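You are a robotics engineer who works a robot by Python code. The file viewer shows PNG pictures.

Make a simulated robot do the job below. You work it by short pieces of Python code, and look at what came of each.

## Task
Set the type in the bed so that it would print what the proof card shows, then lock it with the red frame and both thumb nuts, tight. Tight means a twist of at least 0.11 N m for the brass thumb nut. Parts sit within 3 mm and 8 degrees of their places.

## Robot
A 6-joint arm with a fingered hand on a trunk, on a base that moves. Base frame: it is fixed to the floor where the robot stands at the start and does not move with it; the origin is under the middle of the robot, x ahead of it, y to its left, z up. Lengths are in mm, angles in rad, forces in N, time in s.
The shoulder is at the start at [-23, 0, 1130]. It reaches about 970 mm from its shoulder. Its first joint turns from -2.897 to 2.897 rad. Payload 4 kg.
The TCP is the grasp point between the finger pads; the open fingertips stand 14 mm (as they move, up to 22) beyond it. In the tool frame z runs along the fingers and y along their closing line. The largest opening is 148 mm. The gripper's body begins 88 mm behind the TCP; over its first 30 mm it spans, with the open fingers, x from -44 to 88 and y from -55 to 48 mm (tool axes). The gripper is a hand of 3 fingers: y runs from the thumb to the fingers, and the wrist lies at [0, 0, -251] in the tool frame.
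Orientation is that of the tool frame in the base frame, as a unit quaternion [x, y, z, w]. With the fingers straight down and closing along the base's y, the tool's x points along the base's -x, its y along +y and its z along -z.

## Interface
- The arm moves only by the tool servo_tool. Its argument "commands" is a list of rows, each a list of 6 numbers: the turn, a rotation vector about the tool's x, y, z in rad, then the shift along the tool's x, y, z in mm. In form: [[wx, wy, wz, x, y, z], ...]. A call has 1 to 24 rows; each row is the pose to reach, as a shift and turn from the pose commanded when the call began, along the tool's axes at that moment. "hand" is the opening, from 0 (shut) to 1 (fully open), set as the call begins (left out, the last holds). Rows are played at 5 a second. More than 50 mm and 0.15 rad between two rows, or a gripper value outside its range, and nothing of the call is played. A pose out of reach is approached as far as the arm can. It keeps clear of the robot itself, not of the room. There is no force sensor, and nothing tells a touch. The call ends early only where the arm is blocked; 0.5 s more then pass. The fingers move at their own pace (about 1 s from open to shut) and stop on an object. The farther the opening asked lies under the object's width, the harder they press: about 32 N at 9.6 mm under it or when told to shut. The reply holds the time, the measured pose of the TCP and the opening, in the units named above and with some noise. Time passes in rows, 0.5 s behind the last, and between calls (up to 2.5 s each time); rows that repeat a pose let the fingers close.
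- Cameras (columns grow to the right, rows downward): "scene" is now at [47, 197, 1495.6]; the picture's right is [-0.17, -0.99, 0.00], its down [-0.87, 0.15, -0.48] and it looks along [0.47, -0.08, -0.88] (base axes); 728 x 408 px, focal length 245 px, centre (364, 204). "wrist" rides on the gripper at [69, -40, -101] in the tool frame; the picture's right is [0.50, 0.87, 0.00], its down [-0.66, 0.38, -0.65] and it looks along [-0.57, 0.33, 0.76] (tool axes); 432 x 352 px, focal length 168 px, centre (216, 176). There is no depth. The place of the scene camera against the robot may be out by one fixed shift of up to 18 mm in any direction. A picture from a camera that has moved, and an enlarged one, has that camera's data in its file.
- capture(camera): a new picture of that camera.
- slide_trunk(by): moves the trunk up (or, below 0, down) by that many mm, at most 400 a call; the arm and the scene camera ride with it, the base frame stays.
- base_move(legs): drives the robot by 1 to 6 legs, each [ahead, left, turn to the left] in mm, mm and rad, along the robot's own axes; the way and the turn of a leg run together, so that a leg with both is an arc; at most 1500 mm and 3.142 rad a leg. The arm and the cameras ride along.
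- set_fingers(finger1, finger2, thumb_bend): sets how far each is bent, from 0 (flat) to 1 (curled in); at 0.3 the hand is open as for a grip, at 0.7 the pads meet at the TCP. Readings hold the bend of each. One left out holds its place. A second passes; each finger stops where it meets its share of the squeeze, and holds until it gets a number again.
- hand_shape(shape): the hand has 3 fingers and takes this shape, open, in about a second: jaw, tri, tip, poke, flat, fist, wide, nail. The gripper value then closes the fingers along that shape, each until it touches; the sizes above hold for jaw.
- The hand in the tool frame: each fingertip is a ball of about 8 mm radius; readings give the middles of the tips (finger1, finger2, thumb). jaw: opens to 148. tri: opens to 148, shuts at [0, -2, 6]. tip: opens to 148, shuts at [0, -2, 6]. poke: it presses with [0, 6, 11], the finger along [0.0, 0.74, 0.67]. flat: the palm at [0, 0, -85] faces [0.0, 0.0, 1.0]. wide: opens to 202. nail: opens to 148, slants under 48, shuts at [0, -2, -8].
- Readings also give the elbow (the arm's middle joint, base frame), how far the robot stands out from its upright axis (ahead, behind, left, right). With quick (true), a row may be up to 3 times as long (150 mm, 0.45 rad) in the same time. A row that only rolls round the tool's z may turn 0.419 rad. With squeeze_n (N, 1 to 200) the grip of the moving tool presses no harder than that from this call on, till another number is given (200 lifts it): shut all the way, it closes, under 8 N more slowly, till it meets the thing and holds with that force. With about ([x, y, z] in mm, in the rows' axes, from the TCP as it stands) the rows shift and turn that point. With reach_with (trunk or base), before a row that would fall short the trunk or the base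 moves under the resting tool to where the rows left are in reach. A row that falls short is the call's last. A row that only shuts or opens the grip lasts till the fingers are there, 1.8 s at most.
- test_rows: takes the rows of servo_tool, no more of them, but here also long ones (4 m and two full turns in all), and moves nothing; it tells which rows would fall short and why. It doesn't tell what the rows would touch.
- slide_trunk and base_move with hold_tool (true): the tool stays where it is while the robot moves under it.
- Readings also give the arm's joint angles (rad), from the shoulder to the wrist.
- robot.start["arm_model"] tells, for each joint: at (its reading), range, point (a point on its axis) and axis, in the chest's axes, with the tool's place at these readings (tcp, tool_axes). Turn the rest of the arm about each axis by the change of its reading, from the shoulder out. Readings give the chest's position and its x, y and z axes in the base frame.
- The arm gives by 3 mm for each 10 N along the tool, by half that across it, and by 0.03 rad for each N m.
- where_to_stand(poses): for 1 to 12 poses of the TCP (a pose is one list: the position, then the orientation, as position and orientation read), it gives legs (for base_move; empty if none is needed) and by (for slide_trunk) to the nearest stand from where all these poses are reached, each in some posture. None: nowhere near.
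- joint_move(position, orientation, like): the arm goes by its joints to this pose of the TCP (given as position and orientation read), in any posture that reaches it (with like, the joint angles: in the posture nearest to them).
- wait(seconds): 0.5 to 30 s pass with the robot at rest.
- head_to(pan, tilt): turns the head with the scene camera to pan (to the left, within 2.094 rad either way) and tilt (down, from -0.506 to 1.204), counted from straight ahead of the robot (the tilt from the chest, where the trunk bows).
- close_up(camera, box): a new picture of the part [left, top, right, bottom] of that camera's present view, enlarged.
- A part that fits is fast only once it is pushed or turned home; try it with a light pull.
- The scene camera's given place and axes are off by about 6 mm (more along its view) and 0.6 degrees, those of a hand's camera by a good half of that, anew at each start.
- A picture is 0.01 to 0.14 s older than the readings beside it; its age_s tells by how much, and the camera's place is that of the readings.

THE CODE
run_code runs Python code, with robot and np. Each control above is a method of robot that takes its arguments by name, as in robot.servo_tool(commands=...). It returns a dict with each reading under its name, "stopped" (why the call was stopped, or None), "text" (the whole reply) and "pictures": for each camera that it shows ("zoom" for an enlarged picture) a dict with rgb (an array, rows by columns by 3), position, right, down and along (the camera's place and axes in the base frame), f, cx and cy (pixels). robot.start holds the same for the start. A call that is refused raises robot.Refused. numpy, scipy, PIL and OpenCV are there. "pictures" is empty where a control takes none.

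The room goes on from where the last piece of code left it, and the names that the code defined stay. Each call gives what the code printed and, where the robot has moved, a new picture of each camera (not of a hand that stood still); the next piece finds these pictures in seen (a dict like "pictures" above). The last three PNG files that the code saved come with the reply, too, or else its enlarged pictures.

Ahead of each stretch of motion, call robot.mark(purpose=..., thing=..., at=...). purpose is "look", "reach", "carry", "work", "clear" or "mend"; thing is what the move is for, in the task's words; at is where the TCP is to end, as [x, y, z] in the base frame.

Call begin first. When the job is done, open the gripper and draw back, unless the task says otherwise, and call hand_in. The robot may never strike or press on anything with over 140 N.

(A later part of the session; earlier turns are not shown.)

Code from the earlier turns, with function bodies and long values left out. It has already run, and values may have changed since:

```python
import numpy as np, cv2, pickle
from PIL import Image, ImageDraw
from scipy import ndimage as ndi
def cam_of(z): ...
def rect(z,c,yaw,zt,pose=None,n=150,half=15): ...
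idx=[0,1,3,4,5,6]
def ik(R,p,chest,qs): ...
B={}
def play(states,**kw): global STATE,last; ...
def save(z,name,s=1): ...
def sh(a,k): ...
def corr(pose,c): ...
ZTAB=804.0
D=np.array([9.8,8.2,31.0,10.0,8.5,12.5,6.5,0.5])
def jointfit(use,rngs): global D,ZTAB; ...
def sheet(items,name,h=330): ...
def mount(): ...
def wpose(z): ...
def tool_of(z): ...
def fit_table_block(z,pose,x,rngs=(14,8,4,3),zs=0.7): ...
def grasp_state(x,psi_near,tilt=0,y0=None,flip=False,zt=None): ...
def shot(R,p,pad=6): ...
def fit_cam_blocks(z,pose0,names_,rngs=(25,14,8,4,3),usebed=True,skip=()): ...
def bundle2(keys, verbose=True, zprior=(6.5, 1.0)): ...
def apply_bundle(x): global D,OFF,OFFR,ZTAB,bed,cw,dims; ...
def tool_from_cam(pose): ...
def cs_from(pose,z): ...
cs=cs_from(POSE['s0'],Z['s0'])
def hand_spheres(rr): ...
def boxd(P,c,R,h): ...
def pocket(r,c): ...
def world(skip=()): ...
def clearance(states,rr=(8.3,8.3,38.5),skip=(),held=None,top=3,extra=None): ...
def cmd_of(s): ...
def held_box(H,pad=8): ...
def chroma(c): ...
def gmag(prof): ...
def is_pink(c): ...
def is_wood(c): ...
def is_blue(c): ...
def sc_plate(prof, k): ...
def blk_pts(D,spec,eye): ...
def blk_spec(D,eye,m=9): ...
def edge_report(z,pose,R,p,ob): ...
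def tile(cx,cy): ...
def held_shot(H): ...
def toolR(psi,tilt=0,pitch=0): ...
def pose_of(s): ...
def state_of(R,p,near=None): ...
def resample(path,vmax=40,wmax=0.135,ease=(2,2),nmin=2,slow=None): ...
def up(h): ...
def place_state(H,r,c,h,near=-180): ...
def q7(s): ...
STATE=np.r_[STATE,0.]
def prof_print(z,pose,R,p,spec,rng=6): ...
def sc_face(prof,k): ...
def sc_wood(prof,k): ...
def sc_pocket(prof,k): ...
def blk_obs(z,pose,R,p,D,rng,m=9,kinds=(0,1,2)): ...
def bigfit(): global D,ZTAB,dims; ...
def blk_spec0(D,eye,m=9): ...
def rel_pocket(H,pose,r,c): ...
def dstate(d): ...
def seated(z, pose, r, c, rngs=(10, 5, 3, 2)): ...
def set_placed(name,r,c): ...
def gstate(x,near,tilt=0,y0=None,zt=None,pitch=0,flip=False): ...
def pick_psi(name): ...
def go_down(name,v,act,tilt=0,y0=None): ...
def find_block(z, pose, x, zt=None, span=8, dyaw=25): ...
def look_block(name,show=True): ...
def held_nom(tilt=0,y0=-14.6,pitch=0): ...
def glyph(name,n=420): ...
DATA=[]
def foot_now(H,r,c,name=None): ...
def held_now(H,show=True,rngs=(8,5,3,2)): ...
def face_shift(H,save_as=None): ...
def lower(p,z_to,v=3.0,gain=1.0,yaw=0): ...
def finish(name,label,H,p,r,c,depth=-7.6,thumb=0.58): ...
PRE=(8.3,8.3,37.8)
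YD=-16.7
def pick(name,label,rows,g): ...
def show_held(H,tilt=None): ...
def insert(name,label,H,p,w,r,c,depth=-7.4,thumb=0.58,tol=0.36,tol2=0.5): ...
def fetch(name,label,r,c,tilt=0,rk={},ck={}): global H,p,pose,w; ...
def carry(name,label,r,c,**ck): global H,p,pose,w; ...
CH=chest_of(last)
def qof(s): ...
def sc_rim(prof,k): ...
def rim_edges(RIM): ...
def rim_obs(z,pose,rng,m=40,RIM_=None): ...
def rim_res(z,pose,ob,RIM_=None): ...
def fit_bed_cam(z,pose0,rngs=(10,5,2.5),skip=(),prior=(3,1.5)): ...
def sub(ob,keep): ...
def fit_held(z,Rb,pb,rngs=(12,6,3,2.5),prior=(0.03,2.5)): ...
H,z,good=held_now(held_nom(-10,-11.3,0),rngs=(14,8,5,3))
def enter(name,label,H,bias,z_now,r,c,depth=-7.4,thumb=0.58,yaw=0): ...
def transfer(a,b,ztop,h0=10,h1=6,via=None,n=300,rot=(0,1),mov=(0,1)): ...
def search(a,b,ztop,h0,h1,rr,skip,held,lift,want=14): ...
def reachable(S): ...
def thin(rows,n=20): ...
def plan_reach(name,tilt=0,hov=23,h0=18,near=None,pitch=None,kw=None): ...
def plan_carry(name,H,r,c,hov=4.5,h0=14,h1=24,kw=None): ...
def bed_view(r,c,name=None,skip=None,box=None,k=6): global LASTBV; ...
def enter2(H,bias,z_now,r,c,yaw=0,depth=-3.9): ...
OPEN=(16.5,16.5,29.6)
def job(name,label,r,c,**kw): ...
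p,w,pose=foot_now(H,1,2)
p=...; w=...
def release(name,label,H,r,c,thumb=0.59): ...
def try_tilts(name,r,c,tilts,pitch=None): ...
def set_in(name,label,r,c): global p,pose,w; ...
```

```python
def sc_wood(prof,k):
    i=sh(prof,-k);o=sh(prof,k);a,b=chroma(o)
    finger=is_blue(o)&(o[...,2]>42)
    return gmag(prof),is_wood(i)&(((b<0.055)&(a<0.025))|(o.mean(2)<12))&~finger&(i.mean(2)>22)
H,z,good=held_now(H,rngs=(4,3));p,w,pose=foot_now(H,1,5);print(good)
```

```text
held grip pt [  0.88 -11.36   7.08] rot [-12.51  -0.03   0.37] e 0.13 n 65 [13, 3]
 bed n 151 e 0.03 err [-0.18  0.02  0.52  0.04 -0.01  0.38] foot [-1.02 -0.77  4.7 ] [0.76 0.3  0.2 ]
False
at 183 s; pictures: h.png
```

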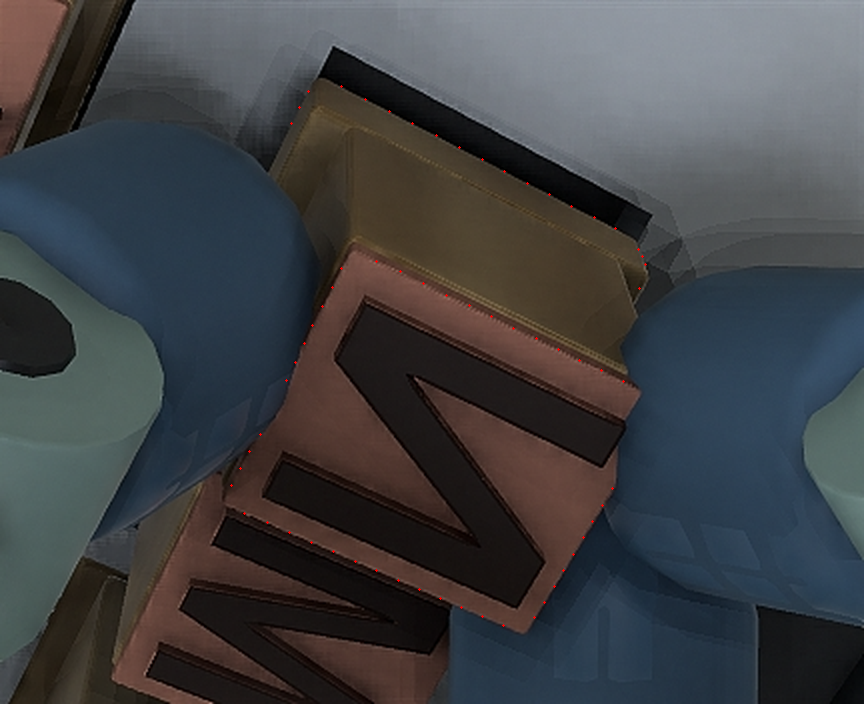

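```python
done=set_in('N','N type',1,5);print(done)
for n_,c_,ts in[('H',0,(0,)),('A3',1,(0,)),('P1',2,(0,)),('P2',3,(0,4,8,12)),('Y2',4,(0,5,10)),('leaf',5,(0,6,10,14))]:
    print(n_);try_tilts(n_,2,c_,ts)
```

```text
bed n 151 e 0.03 err [ 0.81  0.57  0.84  0.09 -0.02  0.4 ] foot [0.69 0.09 2.24] [0.75 0.32 0.25]
 bed n 150 e 0.02 err [ 0.69  0.02  0.55  0.09 -0.    0.4 ] foot [ 0.24 -0.66  1.15] [0.77 0.32 0.25]
NOT LINED UP
False
H
0 pick [(5.7, 'frame', 0, 1), (29.6, 'N', 0, 15)] q [-0.63  1.03  1.06 -0.17  0.93 -1.76] 0.0
   place [(13.6, 'bed', 3, 0), (25.7, 'stud-1', 3, 14)] [(2.6, 'A2', 0, 15), (8.6, 'U1', 0, 15)]
A3
0 pick [(26.2, 'ac1', 0, 11), (26.9, 'bed', 0, 9)] q [ 0.21  0.52  2.26 -0.14  0.23 -1.76] 0.0
   place [(13.6, 'bed', 3, 0), (45.3, 'stud-1', 3, 14)] [(2.6, 'U1', 0, 15), (8.6, 'A2', 0, 15)]
P1
0 pick [(27.1, 'A3', 0, 15), (31.9, 'bed', 0, 2)] q [ 0.29  0.66  1.87  0.03  0.54 -0.41] 0.0
   place [(13.6, 'bed', 3, 0), (55.7, 'card', 1, 31)] [(2.6, 'T', 0, 15), (8.6, 'U1', 0, 15)]
P2
0 pick [(10.5, 'card', 0, 4), (34.1, 'cardback', 0, 31)] q [-0.8   0.51  2.39 -0.23  0.14  2.03] 0.0
   place [(13.6, 'bed', 3, 0), (34.1, 'card', 1, 31)] [(2.6, 'U2', 0, 15), (8.6, 'M', 0, 15)]
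4 pick [(14.9, 'card', 0, 4), (42.0, 'cardback', 0, 31)] q [-0.81  0.5   2.44 -1.08  0.06  2.88] 0.0
   place [(13.0, 'bed', 3, 7), (42.1, 'card', 1, 31)] [(2.6, 'U2', 0, 15), (8.0, 'T', 0, 15)]
8 pick [(17.1, 'card', 0, 2), (50.3, 'cardback', 0, 31)] q [-0.83  0.5   2.49  0.67 -0.11  1.15] 0.0
   place [(12.3, 'bed', 3, 7), (49.7, 'card', 2, 31)] [(2.5, 'U2', 0, 15), (7.4, 'T', 0, 15)]
12 pick [(19.0, 'card', 0, 2), (58.8, 'cardback', 0, 31)] q [-0.84  0.5   2.54  0.42 -0.23  1.42] 0.0
   place [(11.7, 'bed', 3, 7), (58.0, 'card', 2, 31)] [(2.4, 'U2', 0, 15), (6.9, 'T', 0, 15)]
Y2
0 pick [(0.2, 'wall', 0, 30), (28.6, 'R', 0, 15)] q [-0.35  1.37  0.3  -0.    1.39  0.76] 0.0
   place [(13.6, 'bed', 3, 0), (14.1, 'card', 1, 31), (44.3, 'stud1', 3, 14)] [(2.6, 'M', 0, 15), (8.6, 'U2', 0, 15)]
5 pick [(10.2, 'wall', 0, 4), (27.8, 'R', 0, 15)] q [-0.33  1.22  0.63  0.07  1.16  0.71] 0.0
   place [(12.8, 'bed', 3, 7), (23.2, 'card', 2, 31), (44.3, 'stud1', 3, 14)] [(2.5, 'M', 0, 15), (7.9, 'U2', 0, 15)]
10 pick [(13.4, 'wall', 0, 4), (26.8, 'R', 0, 16)] q [-0.3   1.14  0.8   0.16  1.02  0.64] 0.0
   place [(12.0, 'bed', 3, 7), (32.3, 'card', 2, 31), (44.3, 'stud1', 3, 14)] [(2.4, 'M', 0, 15), (7.1, 'U2', 0, 15)]
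leaf
0 pick [(9.0, 'nutA', 0, 0), (10.2, 'O', 0, 9)] q [-0.03  1.03  1.03  0.01  0.9   2.93] 0.0
   place [(1.4, 'card', 1, 31), (13.6, 'bed', 3, 0), (25.3, 'stud1', 3, 14)] [(8.6, 'M', 0, 15), (9.3, 'card', 0, 32)]
6 pick [(8.2, 'O', 0, 9), (9.6, 'nutA', 0, 0)] q [-0.07  1.01  1.06 -0.13  0.87  3.06] 0.0
   place [(7.1, 'card', 2, 31), (12.7, 'bed', 3, 7), (25.3, 'stud1', 3, 14)] [(7.7, 'M', 0, 15), (10.4, 'card', 0, 31)]
10 pick [(7.0, 'O', 0, 9), (10.0, 'nutA', 0, 0)] q [-0.1   1.01  1.07 -0.23  0.86  3.15] 0.0
   place [(12.0, 'bed', 3, 7), (12.6, 'card', 2, 31), (25.3, 'stud1', 3, 14)] [(7.1, 'M', 0, 15), (12.0, 'bed', 0, 7)]
14 pick [(6.0, 'O', 0, 9), (10.3, 'nutB', 0, 14)] q [-0.12  1.01  1.08 -0.33  0.86  3.25] 0.0
   place [(11.4, 'bed', 3, 7), (19.9, 'card', 2, 31), (25.3, 'stud1', 3, 14)] [(6.6, 'M', 0, 15), (11.4, 'bed', 0, 7)]
at 185 s; pictures: scene, wrist, h.png
```

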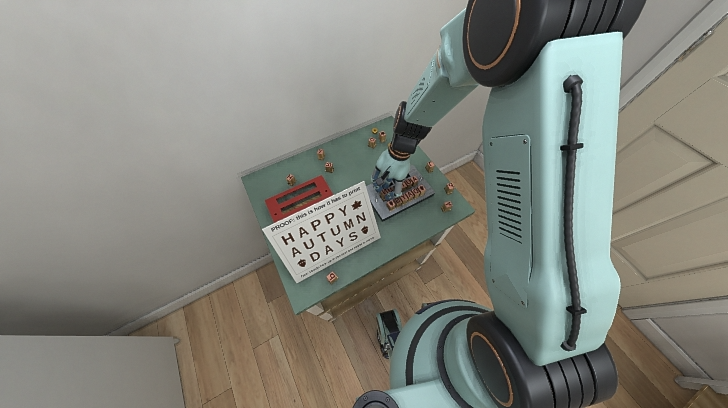

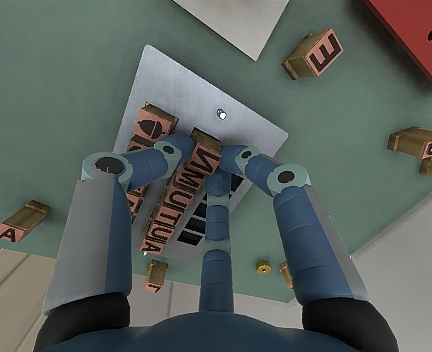

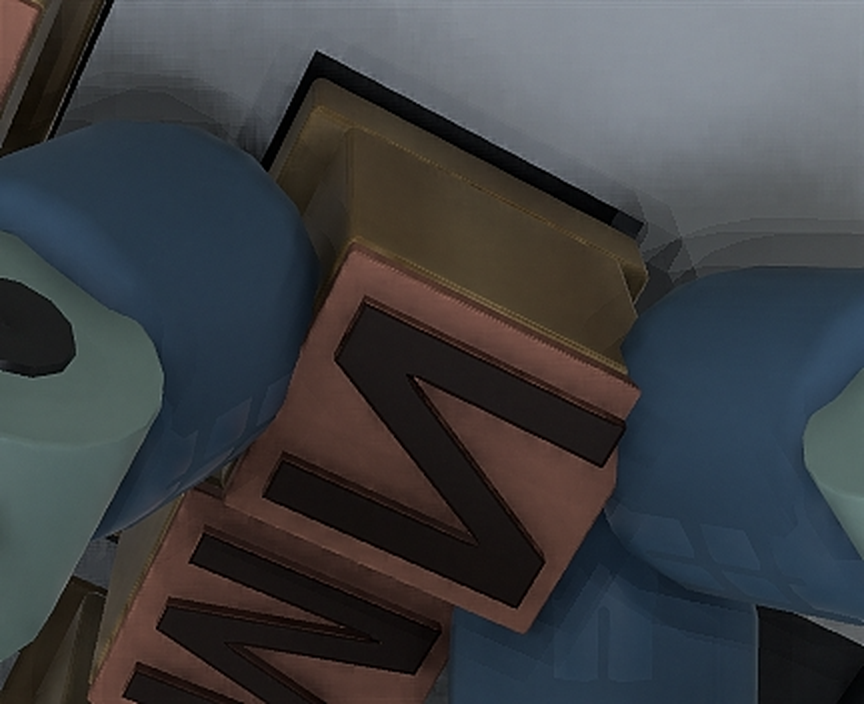

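```python
S0=STATE.copy()
play([S0+dstate([0.05,0.5,-0.3]),S0+dstate([0.05,0.5,-1.6]),S0+dstate([0.05,0.45,-3.3]),S0+dstate([0.05,0.45,-4.8])])
p,w,pose=foot_now(H,1,5);d,n_=face_shift(H,'h');print(d,n_)
if np.linalg.norm(d)<0.6 and p[2]<-2.6: print(release('N','N type',H,1,5))
```

```text
bed n 143 e 0.03 err [-0.04  0.05  0.03  0.1  -0.    0.43] foot [-0.46 -0.18 -4.16] [0.77 0.34 0.26]
[-0.01  0.  ] 39
 open [[13.5, 9.2, 6.6], [-14.0, 9.2, 6.1], [0.1, -28.6, 6.2]] [0.65, 0.65, 0.59]
 bed n 156 e 0.04 err [-0.01  0.18  0.59  0.09 -0.01  0.42] foot [-0.42 -0.06 -3.6 ] [0.76 0.34 0.25]
 seated [-0.37  1.07  0.22  0.24  0.02 -8.28] 48 0.18
True
at 187 s; pictures: scene, wrist, h.png, rel.png
```

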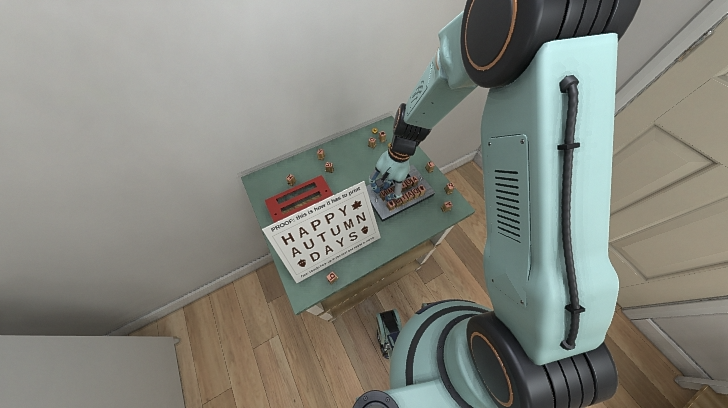

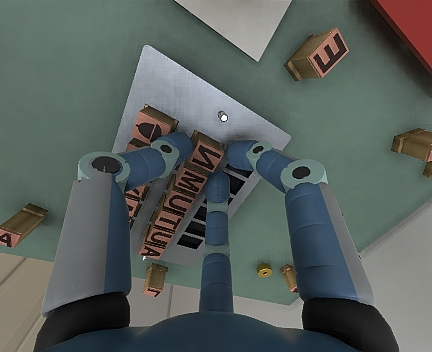

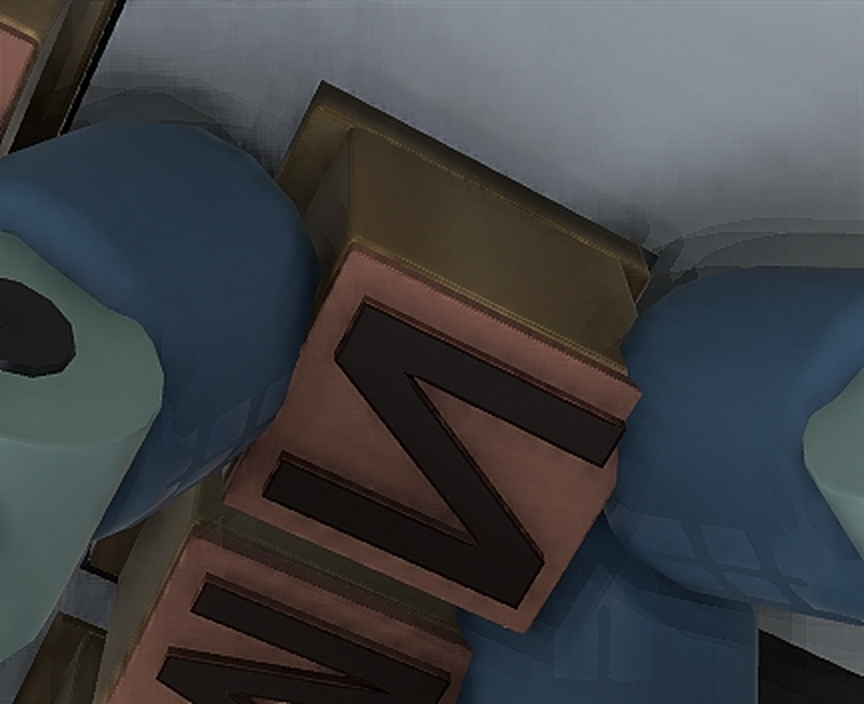

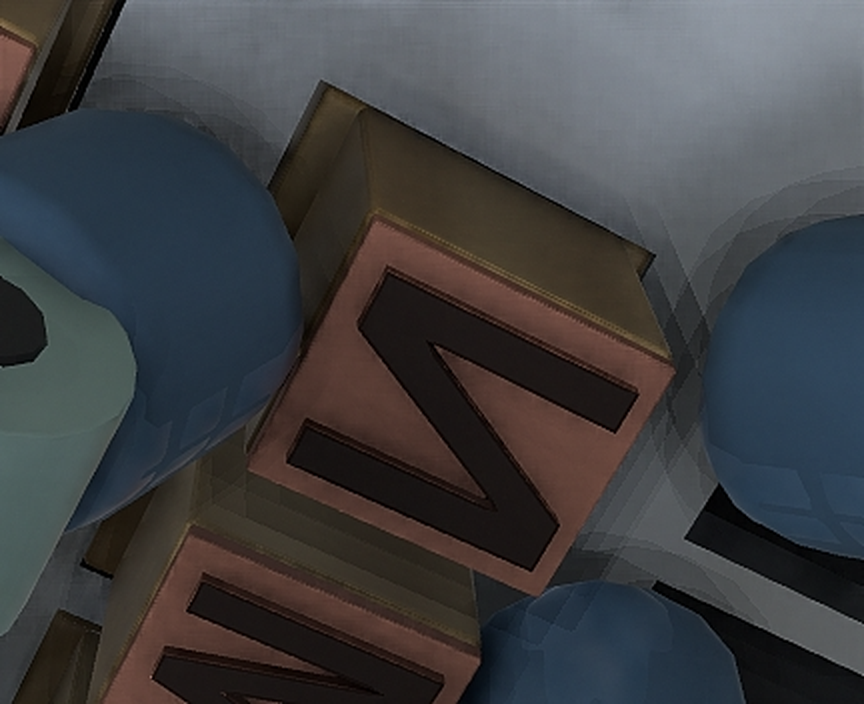

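```python
def crossbar(z,pose,x,zt):
    t=rect(z,x[:2],x[2],zt,pose,n=481,half=12).astype(float)[...,0]
    def edges(col):
        pr=t[:,col[0]:col[1]].mean(1);g=np.gradient(ndi.gaussian_filter1d(pr,2));return pr,g
    pr,g=edges((220,260));a=190+np.argmin(g[190:240]);b=240+np.argmax(g[240:300])
    out=[]
    for col in((130,150),(330,350)):
        pr,g=edges(col);out.append((50+np.argmin(g[50:110]),380+np.argmax(g[380:440])))
    return (np.mean(out)-(a+b)/2)*0.05,(a,b),out,t
res=[]
for i in range(3):
    z=robot.close_up(camera='scene',box=[260+i,160+i,381+i,228+i])['pictures']['zoom'];ps=corr(cam_of(z),cs)
    v,ob,e=fit_table_block(z,ps,B['H']['x'],(4,3,2),zs=0.05);o=crossbar(z,ps,v,ZTAB+D[2]+1);print(o[:3])
Image.fromarray(o[3].astype(np.uint8)).save('H.png')
GH=26.5
for pt_ in(6,8):
    print('pitch',pt_);try_tilts('leaf',2,5,(0,2),pitch=pt_)
GH=27.5
```

```text
(np.float64(0.225), (np.int64(203), np.int64(264)), [(np.int64(64), np.int64(412)), (np.int64(64), np.int64(412))])
(np.float64(0.1375), (np.int64(205), np.int64(265)), [(np.int64(64), np.int64(412)), (np.int64(63), np.int64(412))])
(np.float64(0.25), (np.int64(203), np.int64(264)), [(np.int64(66), np.int64(412)), (np.int64(64), np.int64(412))])
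pitch 6
0 pick [(7.7, 'nutA', 0, 0), (9.8, 'O', 0, 9)] q [-0.03  1.    1.1   0.03  0.82  2.92] 0.0
   place [(6.2, 'card', 1, 31), (11.9, 'bed', 3, 0), (25.3, 'stud1', 3, 14)] [(2.9, 'N', 0, 15), (8.7, 'M', 0, 15)]
2 pick [(7.8, 'nutA', 0, 0), (9.1, 'O', 0, 9)] q [-0.04  0.99  1.11 -0.03  0.8   2.96] 0.0
   place [(7.6, 'card', 1, 31), (11.6, 'bed', 3, 7), (25.3, 'stud1', 3, 14)] [(2.9, 'N', 0, 15), (8.5, 'M', 0, 15)]
pitch 8
0 pick [(7.2, 'nutA', 0, 0), (9.8, 'O', 0, 9)] q [-0.02  0.97  1.15  0.04  0.75  2.9 ] 0.0
   place [(10.3, 'card', 1, 31), (11.3, 'bed', 3, 0), (25.4, 'stud1', 3, 14)] [(3.7, 'N', 0, 15), (9.3, 'M', 0, 15)]
2 pick [(7.4, 'nutA', 0, 0), (9.1, 'O', 0, 9)] q [-0.04  0.97  1.16 -0.02  0.74  2.96] 0.0
   place [(11.0, 'bed', 3, 7), (11.6, 'card', 1, 31), (25.4, 'stud1', 3, 14)] [(3.7, 'N', 0, 15), (9.1, 'M', 0, 15)]
at 187 s; pictures: H.png
```

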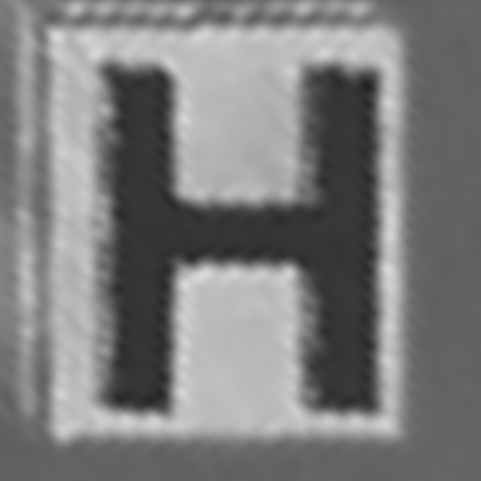

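```python
ERRB=np.array([0.15,0.75,0.4,0,0,0])
def set_in(name,label,r,c):
    global p,w,pose
    seen_err=[]
    for stage in range(3):
        err=(DATA[-1][2]-DATA[-1][1]);seen_err.append(err[:2]);E=(2*ERRB[:2]+np.sum(seen_err,0))/(2+len(seen_err))
        bias=-(p[:2]+2*(p[:2]-err[:2]+E))/3;zc=p[2]-err[2]+0.5
        yaw=w[2] if abs(w[2])>0.5 else 0
        if max(abs(p[:2]))<=(0.48,0.6,0.7)[stage] and max(abs(err[:2]-E))<=(0.5,0.7,1.0)[stage] and abs(w[2])<1.2:
            p,w,good=enter2(H,bias,zc,r,c,yaw=yaw,depth=-3.7)
            return good and release(name,label,H,r,c)
        if stage<2:
            lower([-bias[0],-bias[1],zc],(2.0,1.2)[stage],v=1.6,yaw=yaw);p,w,pose=foot_now(H,r,c)
    print('NOT LINED UP');save(held_shot(H),'h',2);return False
print(job('H','H type',2,0,rk=dict(pitch=3)))
```

```text
H grasp [616.7 184.2 831.9 -57.1   0.    3. ] q7 -106 rows 22 {'ztop': 882, 'h0': 18, 'h1': 1, 'via': (-30, -50, 25), 'rot': (0, 1)} 
 path [(6.8, 'M', 0, 7), (8.1, 'N', 0, 7), (8.9, 'H', 103, 14), (10.3, 'ac2', 0, 14)] 
 down [(5.9, 'frame', 0, 1), (17.1, 'table', 0, 0), (89.6, 'Y2', 0, 18), (90.4, 'wall', 0, 30)]
  every row is in reach
 H seen (0.98): shift [ 1.01 -0.72] dz -0.66 dyaw -0.3  e 0.22 n 68/72 in tool [ -0.71 -15.47  28.9 ]
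 H seen (0.97): shift [ 0.5  -0.12] dz -1.11 dyaw 0.1  e 0.20 n 65/72 in tool [ -0.39 -15.56   6.23]
 shut [[7.9, 5.1, 6.3], [-7.2, 4.9, 6.0], [0.1, -27.1, 6.8]] 19.6
 grip grip pt [ -0.5  -11.99   6.23] rot [ 0.03 -2.05 -0.66] e 0.10 n 77
H to (2, 0) [ 464.2 -177.7  857.  -179.9   -0.     2. ] rows 22 {'ztop': 892, 'h0': 14, 'h1': 24, 'via': (-30, -50, 0), 'rot': (0, 1)} 
 path [(14.0, 'frame', 0, 0), (17.4, 'A2', 100, 38), (18.5, 'U1', 100, 38), (28.9, 'T', 78, 38)] 
 down [(1.1, 'A2', 6, 15), (7.4, 'U1', 6, 15), (10.8, 'bed', 6, 0), (25.7, 'stud-1', 6, 15), (27.6, 'T', 6, 15)]
  every row is in reach
 held grip pt [ -0.65 -12.05   6.58] rot [ 0.88 -2.73 -1.09] e 0.07 n 76 [13, 10]
 bed n 163 e 0.09 err [-0.29  1.17  0.55  0.14 -0.02  0.13] foot [-0.26  0.63  4.34] [ 0.83 -0.55 -0.3 ]
 bed n 157 e 0.10 err [-0.26  1.04  0.44  0.15 -0.01  0.11] foot [-0.17  0.14  1.94] [ 0.84 -0.56 -0.3 ]
 bed n 140 e 0.11 err [0.21 0.63 0.37 0.16 0.01 0.16] foot [ 0.32 -0.31 -3.82] [ 0.86 -0.52 -0.29]
 face moved [-0.03  0.02] 42
 open [[13.5, 9.1, 5.9], [-13.7, 8.6, 6.8], [-0.1, -28.7, 5.2]] [0.66, 0.65, 0.59]
 bed n 140 e 0.12 err [ 0.18  0.66  0.39  0.15 -0.01  0.12] foot [ 0.31 -0.3  -3.81] [ 0.84 -0.56 -0.29]
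 seated [-0.17  2.78  0.16  0.09 -0.09 -7.81] 49 0.19
True
at 204 s; pictures: scene, wrist, grip.png, h.png, rel.png
```

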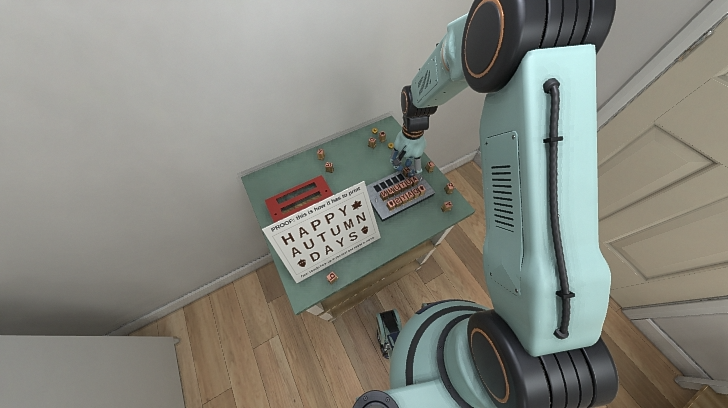

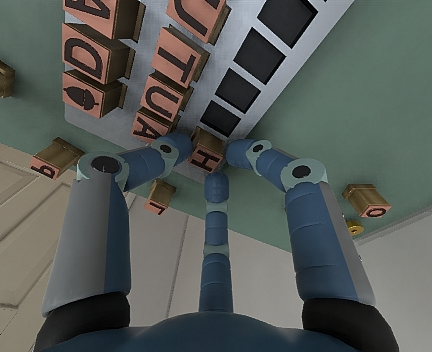

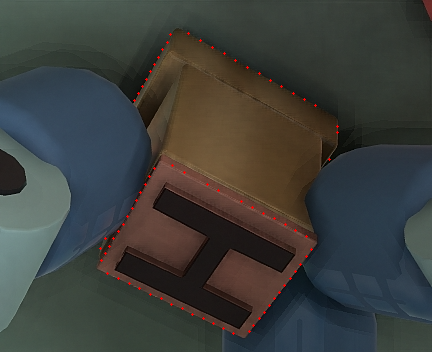

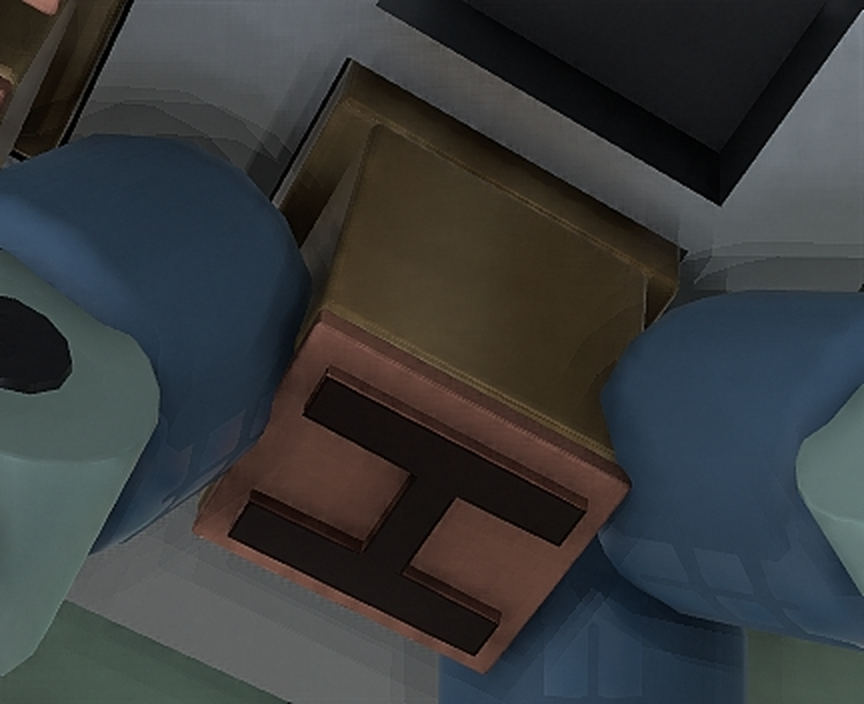

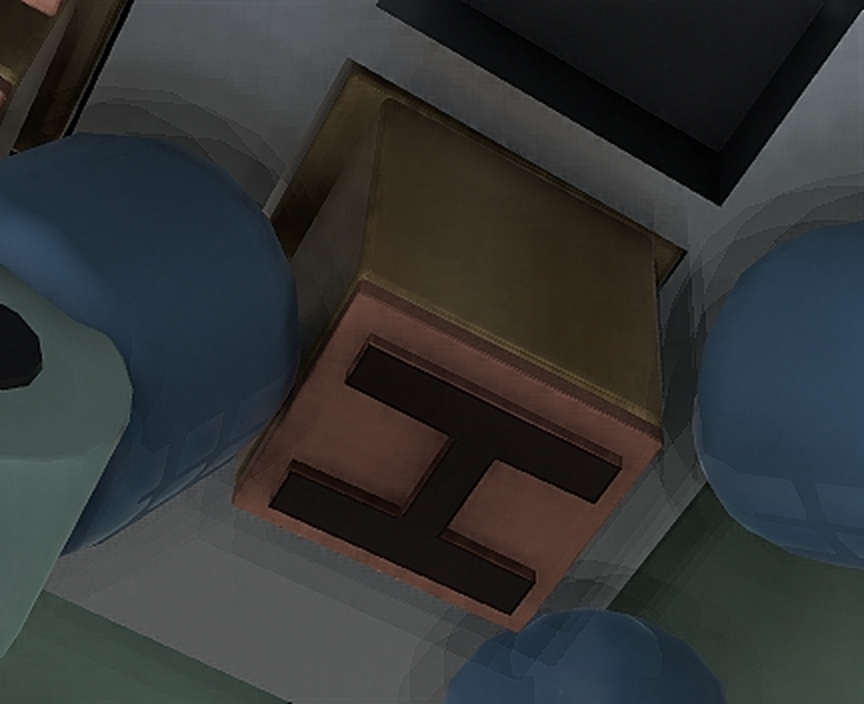

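```python
release.__defaults__=(0.585,)
print(job('A3','A type',2,1))
```

```text
A3 grasp [ 292.5 -205.   831.8 -103.1    0.     3.5] q7 -109 rows 14 {'ztop': 882, 'h0': 18, 'h1': 1, 'via': (0, 0, 0), 'rot': (0, 1)} 
 path [(9.0, 'A3', 103, 14), (10.0, 'H', 0, 14), (11.1, 'A2', 0, 14), (15.3, 'U1', 0, 14)] 
 down [(16.9, 'table', 0, 0), (26.2, 'ac1', 0, 11), (26.9, 'bed', 0, 9), (34.0, 'D', 0, 11)]
  every row is in reach
 A3 seen (0.99): shift [-0.07 -0.23] dz -0.75 dyaw -0.4  e 0.20 n 70/72 in tool [  0.22 -14.56  29.09]
 A3 seen (0.99): shift [-0.21 -0.25] dz -0.81 dyaw 0.2  e 0.23 n 72/72 in tool [  0.22 -15.23   6.18]
 shut [[7.1, 6.2, 5.7], [-7.1, 6.1, 5.7], [0.1, -26.8, 6.0]] 19.0
 grip grip pt [  0.35 -11.41   5.79] rot [-0.64 -1.52 -0.25] e 0.10 n 78
A3 to (2, 1) [ 463.7 -156.1  856.7 -180.3    0.6    1.5] rows 16 {'ztop': 892, 'h0': 14, 'h1': 24, 'via': (30, 0, 0), 'rot': (0, 1)} 
 path [(6.9, 'H', 100, 39), (14.4, 'ac1', 40, 44), (14.5, 'A2', 51, 44), (14.8, 'U1', 72, 38)] 
 down [(-1.7, 'H', 5, 7), (0.2, 'U1', 6, 15), (6.6, 'A2', 6, 15), (7.5, 'T', 6, 15), (10.4, 'bed', 6, 7)]
  every row is in reach
 held grip pt [ -0.26 -11.34   6.39] rot [-1.4  -1.65 -0.6 ] e 0.13 n 70 [13, 6]
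 bed n 147 e 0.10 err [ 0.41  0.83 -0.01  0.13  0.22  0.03] foot [ 0.37 -0.78  3.49] [-0.54 -0.1  -0.22]
 bed n 145 e 0.10 err [0.6  0.18 0.44 0.15 0.21 0.01] foot [ 0.37 -0.79  1.94] [-0.56 -0.11 -0.19]
 bed n 144 e 0.09 err [-0.03  0.13  0.11  0.15  0.19 -0.03] foot [-0.42 -0.36  0.8 ] [-0.58 -0.16 -0.19]
 bed n 135 e 0.10 err [ 0.04  0.67  1.35  0.18  0.19 -0.12] foot [-0.08  0.27 -2.87] [-0.58 -0.25 -0.17]
 face moved [-0.    0.56] 44
 open [[13.7, 8.7, 6.3], [-13.8, 8.3, 6.0], [0.4, -29.7, 6.0]] [0.65, 0.65, 0.59]
 bed n 134 e 0.11 err [-0.69  1.31  0.01  0.16  0.22 -0.01] foot [-0.87  0.93 -4.19] [-0.55 -0.14 -0.19]
 seated [-0.58  0.06 -0.88  0.07 -0.35 -8.61] 50 0.08
True
at 217 s; pictures: scene, wrist, grip.png, h.png, rel.png
```

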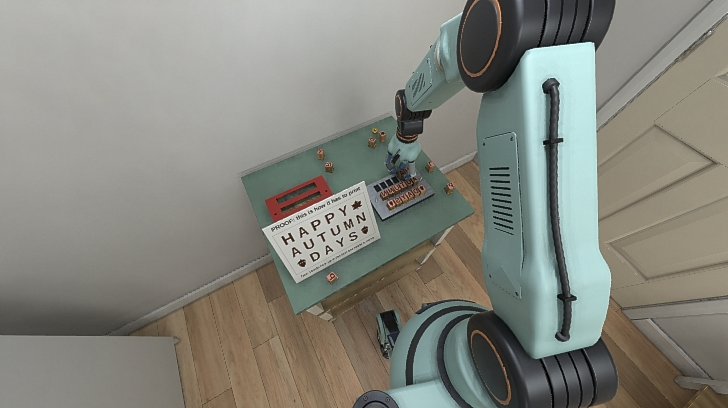

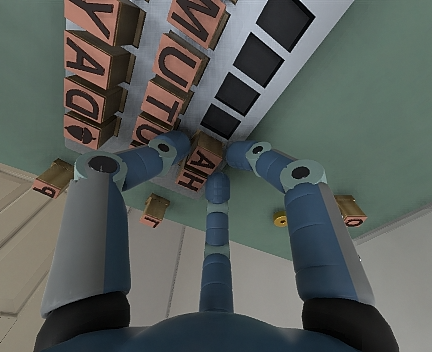

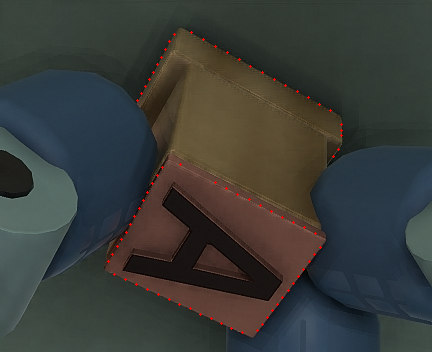

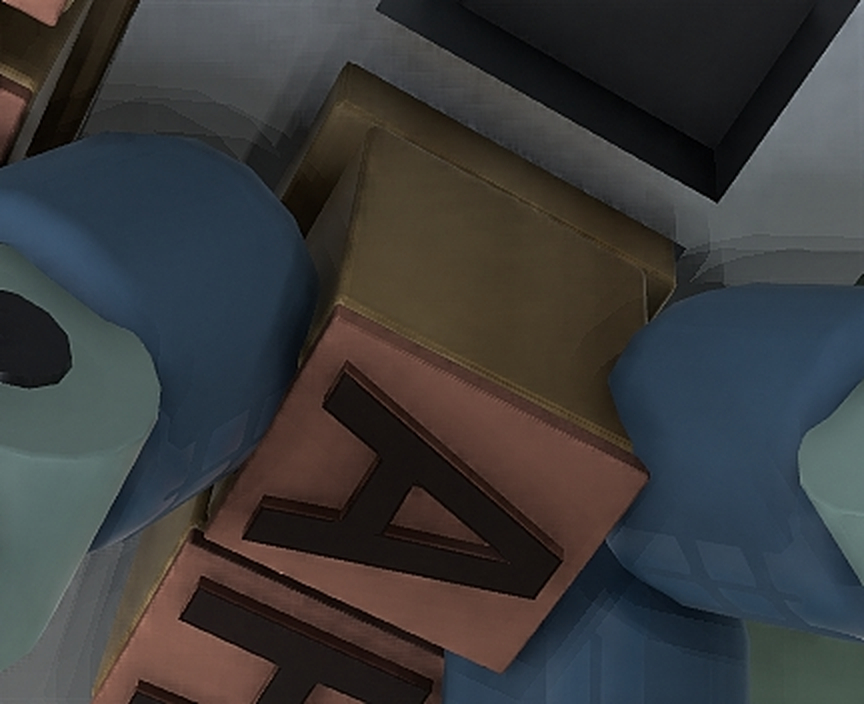

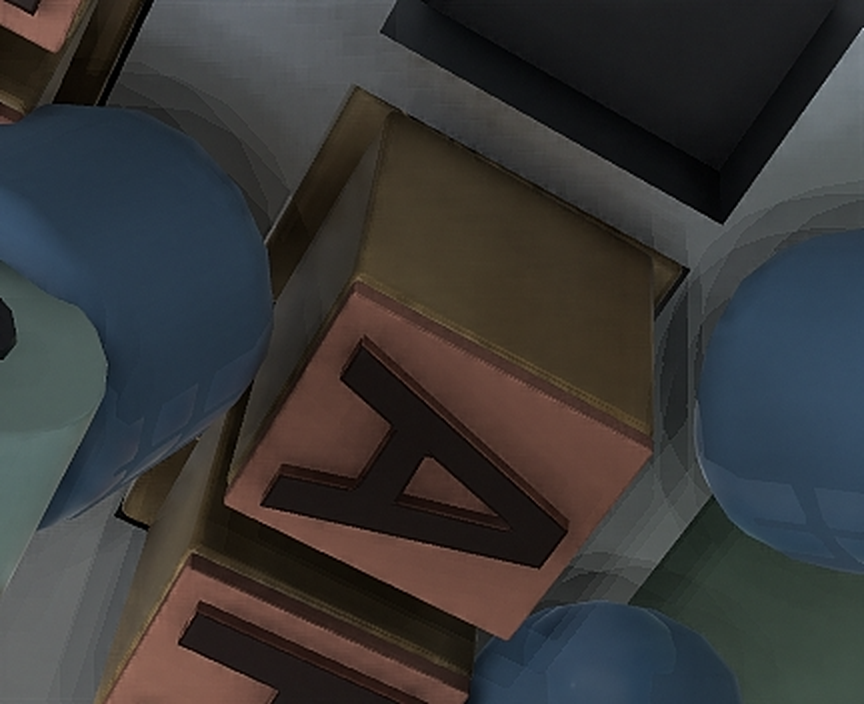

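```python
print(job('P1','P type',2,2))
```

```text
P1 grasp [ 355.  -275.4  831.8 -193.9    0.     3.5] q7 -22 rows 9 {'ztop': 882, 'h0': 18, 'h1': 1, 'via': (0, 0, 0), 'rot': (0, 1)} 
 path [(8.9, 'H', 0, 7), (9.0, 'P1', 103, 14), (9.5, 'A3', 0, 7), (10.4, 'U1', 0, 14)] 
 down [(16.9, 'table', 0, 0), (31.9, 'bed', 0, 2), (42.6, 'stud-1', 0, 4), (46.8, 'L', 0, 3)]
  every row is in reach
 P1 seen (0.99): shift [-0.5  -0.74] dz -0.76 dyaw -0.0  e 0.21 n 63/71 in tool [  1.25 -17.14  29.22]
 P1 seen (0.96): shift [ 0.07 -0.13] dz -0.58 dyaw -0.0  e 0.16 n 58/72 in tool [ -0.59 -15.04   5.23]
 shut [[7.2, 6.2, 6.6], [-7.5, 6.2, 6.1], [0.5, -26.6, 6.2]] 19.0
 grip grip pt [ -0.63 -11.26   5.28] rot [-0.21 -1.99  0.03] e 0.09 n 56
P1 to (2, 2) [ 463.8 -132.5  856.1 -180.6    0.2    2. ] rows 11 {'ztop': 892, 'h0': 14, 'h1': 24, 'via': (0, 0, 0), 'rot': (0, 1)} 
 path [(6.9, 'A3', 100, 39), (15.0, 'U1', 77, 36), (15.1, 'A2', 56, 44), (15.1, 'H', 73, 42)] 
 down [(-1.4, 'A3', 5, 7), (-0.1, 'T', 6, 15), (6.4, 'U2', 6, 15), (7.4, 'U1', 6, 15), (9.9, 'bed', 6, 7)]
  every row is in reach
 held grip pt [ -0.59 -11.44   4.74] rot [ 0.54 -2.54 -0.12] e 0.12 n 74 [13, 9]
 weak bed fit [1.19 0.84 0.68 0.14 0.17 0.06]
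 bed n 124 e 0.07 err [-0.07  0.52  0.65  0.06  0.13 -0.14] foot [-0.04  0.23  5.28] [ 0.89 -0.69 -0.11]
 weak bed fit [1.24 0.97 0.69 0.14 0.16 0.07]
 bed n 110 e 0.08 err [ 0.49  0.63  0.14  0.07  0.18 -0.14] foot [ 0.46  0.04 -4.06] [ 0.94 -0.7  -0.1 ]
 face moved [-0.08  0.03] 44
 open [[13.7, 10.0, 4.8], [-13.8, 7.8, 6.0], [0.4, -30.1, 5.5]] [0.66, 0.65, 0.59]
 weak bed fit [1.23 0.96 0.68 0.14 0.16 0.07]
 bed n 108 e 0.07 err [ 0.52  0.52  0.27  0.06  0.18 -0.17] foot [ 0.51 -0.06 -3.93] [ 0.93 -0.73 -0.11]
 seated [-0.44 -0.04  0.15 -0.25  0.01 -8.48] 49 0.11
True
at 228 s; pictures: scene, wrist, grip.png, h.png, rel.png
```

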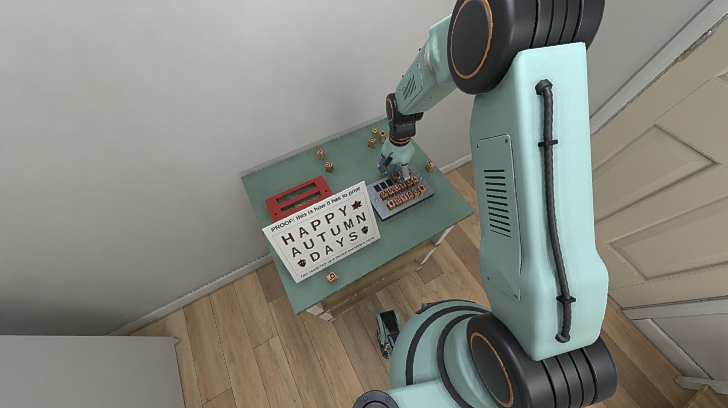

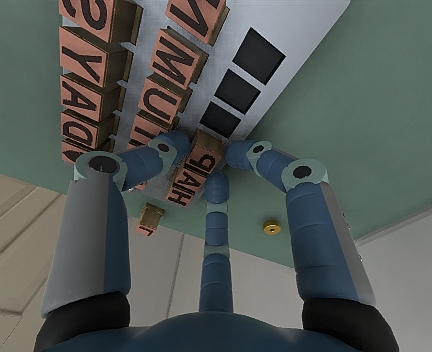

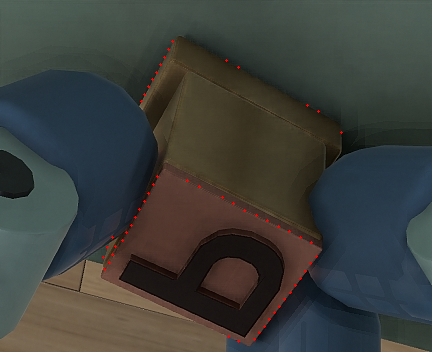

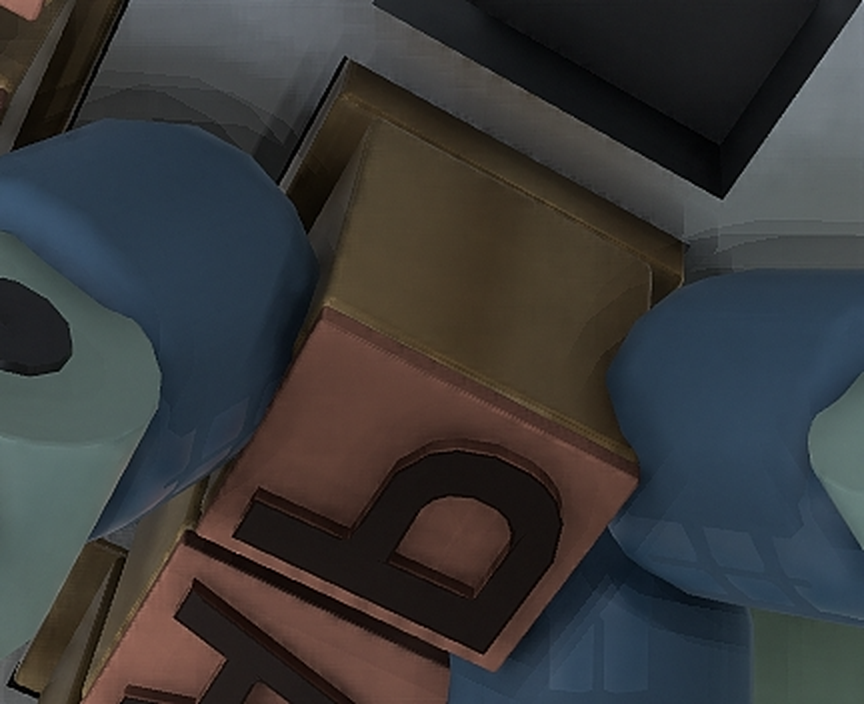

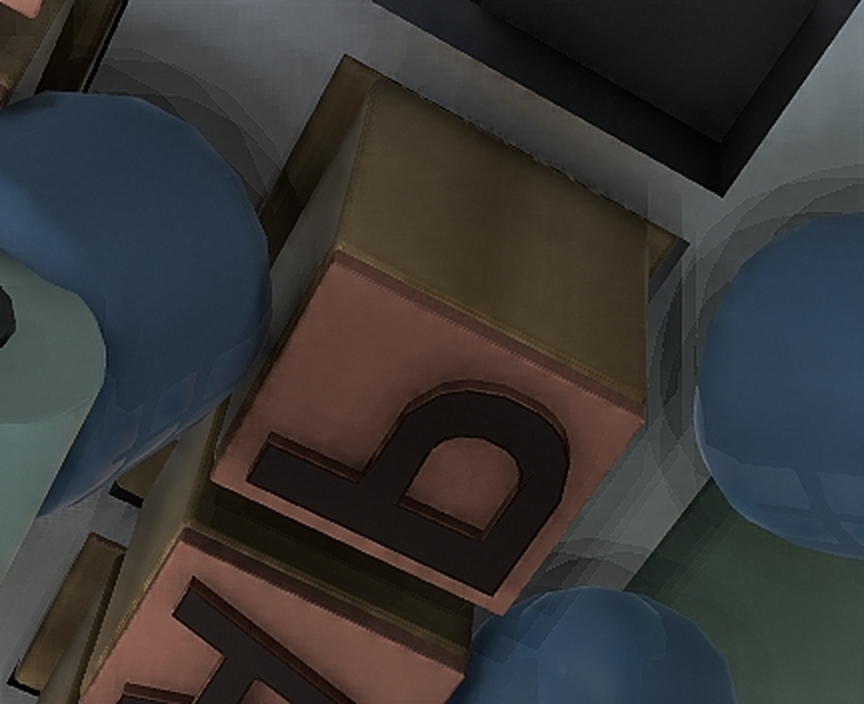

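```python
def qpath(rows,qs=None):
    q=np.array(last['joint angles']) if qs is None else qs;Q=[]
    for s in rows: q,e=ik(*pose_of(s),CH,q);Q.append(np.r_[q[idx],e])
    return np.array(Q)
def search2(a,b,h0,h1,rr,skip,held,lift,grid):
    out=[]
    for kw in grid:
        kw=dict(kw,h0=h0,h1=h1);P=transfer(a,b,n=90,**kw);k=np.argmax(P[:,2]>a[2]+lift);cl=clearance(P[k:-11:2],rr,skip=skip,held=held,top=40)
        card=min(d for d,n_,_,_ in cl if n_ in('card','cardback'));oth=min(d for d,n_,_,_ in cl if n_ not in('card','cardback'))
        rad=np.hypot(P[:,0]+22,P[:,1]-8).min();d=np.diff(P,axis=0)
        out.append((np.linalg.norm(d[:,:3],axis=1).sum(),card,oth,rad,kw))
    return out
g=gstate(B['P2']['x'],pick_psi('P2'),0,y0=YD,pitch=2.5);h=g+up(23);print(g,clearance([g,h],PRE,skip=('P2','table')))
grid=[dict(ztop=zt,via=(vx,vy,0),rot=rot) for zt in(885,910,935) for vx in(-40,-60,-80) for vy in(-20,-50,-80) for rot in((0,1),(0.3,1),(0.5,1))]
res=[o for o in search2(STATE,h,18,1,OPEN,(),None,17,grid) if o[1]>10 and o[2]>4]
for o in sorted(res,key=lambda o:o[0]-2*o[3])[:6]: print(np.round(o[:4],1),o[4])
kw=sorted(res,key=lambda o:o[0]-2*o[3])[0][4]
rows,g,ok=plan_reach('P2',pitch=2.5,kw=kw);print(qpath(list(rows)+[g]))
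```

```text
[ 271.69  173.65  832.07 -256.91    0.      2.5 ] [(11.1, 'card', 0, 4), (35.1, 'cardback', 0, 31), (141.5, 'frame', 0, 4)]
[440.9  14.4   7.6 311. ] {'ztop': 885, 'via': (-40, -80, 0), 'rot': (0.5, 1), 'h0': 18, 'h1': 1}
[456.2  11.9   7.6 314.9] {'ztop': 910, 'via': (-40, -50, 0), 'rot': (0.5, 1), 'h0': 18, 'h1': 1}
[438.3  12.8   7.6 301.2] {'ztop': 885, 'via': (-60, -50, 0), 'rot': (0, 1), 'h0': 18, 'h1': 1}
[438.3  12.9   7.6 301.2] {'ztop': 885, 'via': (-60, -50, 0), 'rot': (0.3, 1), 'h0': 18, 'h1': 1}
[438.3  15.8   7.6 301.2] {'ztop': 885, 'via': (-60, -50, 0), 'rot': (0.5, 1), 'h0': 18, 'h1': 1}
[471.8  20.    7.6 311. ] {'ztop': 910, 'via': (-40, -80, 0), 'rot': (0, 1), 'h0': 18, 'h1': 1}
P2 grasp [ 271.7  173.7  832.1 -256.9    0.     2.5] q7 105 rows 18 {'ztop': 885, 'via': (-40, -80, 0), 'rot': (0.5, 1), 'h0': 18, 'h1': 1} 
 path [(7.3, 'A3', 0, 7), (8.2, 'P1', 0, 7), (8.8, 'P2', 103, 14), (9.1, 'T', 0, 14)] 
 down [(11.1, 'card', 0, 4), (17.3, 'table', 0, 0), (35.1, 'cardback', 0, 31), (141.5, 'frame', 0, 4)]
  every row is in reach
[[-0.06  0.66  1.77 -0.02  0.62 -0.25  0.  ]
 [-0.06  0.61  1.78 -0.02  0.65 -0.25  0.  ]
 [-0.05  0.53  1.91 -0.02  0.61 -0.27  0.  ]
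 [-0.05  0.46  2.05 -0.02  0.53 -0.26  0.  ]
 [-0.08  0.41  2.18 -0.03  0.46 -0.22  0.  ]
 [-0.14  0.36  2.28 -0.05  0.41 -0.14  0.  ]
 [-0.23  0.33  2.36 -0.08  0.36  0.02  0.  ]
 [-0.32  0.31  2.41 -0.09  0.34  0.26  0.  ]
 [-0.39  0.31  2.43 -0.1   0.32  0.48  0.  ]
 [-0.46  0.31  2.44 -0.11  0.31  0.69  0.  ]
 [-0.53  0.31  2.45 -0.12  0.3   0.89  0.  ]
 [-0.59  0.32  2.45 -0.13  0.3   1.1   0.  ]
 [-0.65  0.33  2.44 -0.14  0.29  1.3   0.  ]
 [-0.7   0.34  2.43 -0.15  0.28  1.5   0.  ]
 [-0.75  0.36  2.42 -0.17  0.27  1.7   0.  ]
 [-0.8   0.4   2.4  -0.2   0.25  1.91  0.  ]
 [-0.82  0.43  2.39 -0.23  0.23  2.03  0.  ]
 [-0.82  0.44  2.39 -0.24  0.21  2.05  0.  ]
 [-0.82  0.51  2.38 -0.34  0.15  2.14  0.  ]]
at 228 s; pictures: scene, wrist
```

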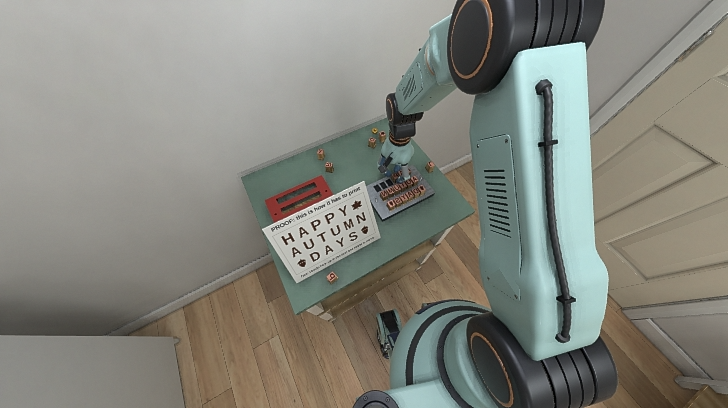

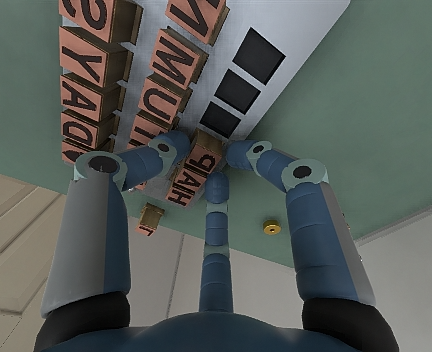

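```python
import inspect
rows,g,ok=plan_reach('P2',pitch=2.5,kw={'ztop':885,'via':(-40,-80,0),'rot':(0.5,1),'h0':18,'h1':1})
print(ok)
if ok:
    H=pick('P2','P type',rows,g)
    print(H)
```

```text
P2 grasp [ 271.7  173.7  832.1 -256.9    0.     2.5] q7 105 rows 18 {'ztop': 885, 'via': (-40, -80, 0), 'rot': (0.5, 1), 'h0': 18, 'h1': 1} 
 path [(7.3, 'A3', 0, 7), (8.2, 'P1', 0, 7), (8.8, 'P2', 103, 14), (9.1, 'T', 0, 14)] 
 down [(11.1, 'card', 0, 4), (17.3, 'table', 0, 0), (35.1, 'cardback', 0, 31), (141.5, 'frame', 0, 4)]
  every row is in reach
True
 P2 seen (0.97): shift [0.14 0.24] dz -0.96 dyaw -0.6  e 0.30 n 67/72 in tool [ -0.28 -17.32  29.55]
 P2 seen (0.96): shift [ 0.93 -0.73] dz -1.08 dyaw 0.7  e 0.20 n 62/72 in tool [  1.02 -14.71   5.9 ]
 shut [[7.3, 5.8, 5.5], [-7.1, 6.6, 6.0], [0.6, -27.3, 6.2]] 18.9
 grip grip pt [  1.16 -11.26   5.73] rot [-0.12 -0.75  1.82] e 0.17 n 72
(array([[ 0.03,  1.  ,  0.  ],
       [ 1.  , -0.03, -0.01],
       [-0.01,  0.  , -1.  ]]), array([  1.11, -10.9 ,  33.22]))
at 236 s; pictures: scene, wrist, look.png, grip.png
```

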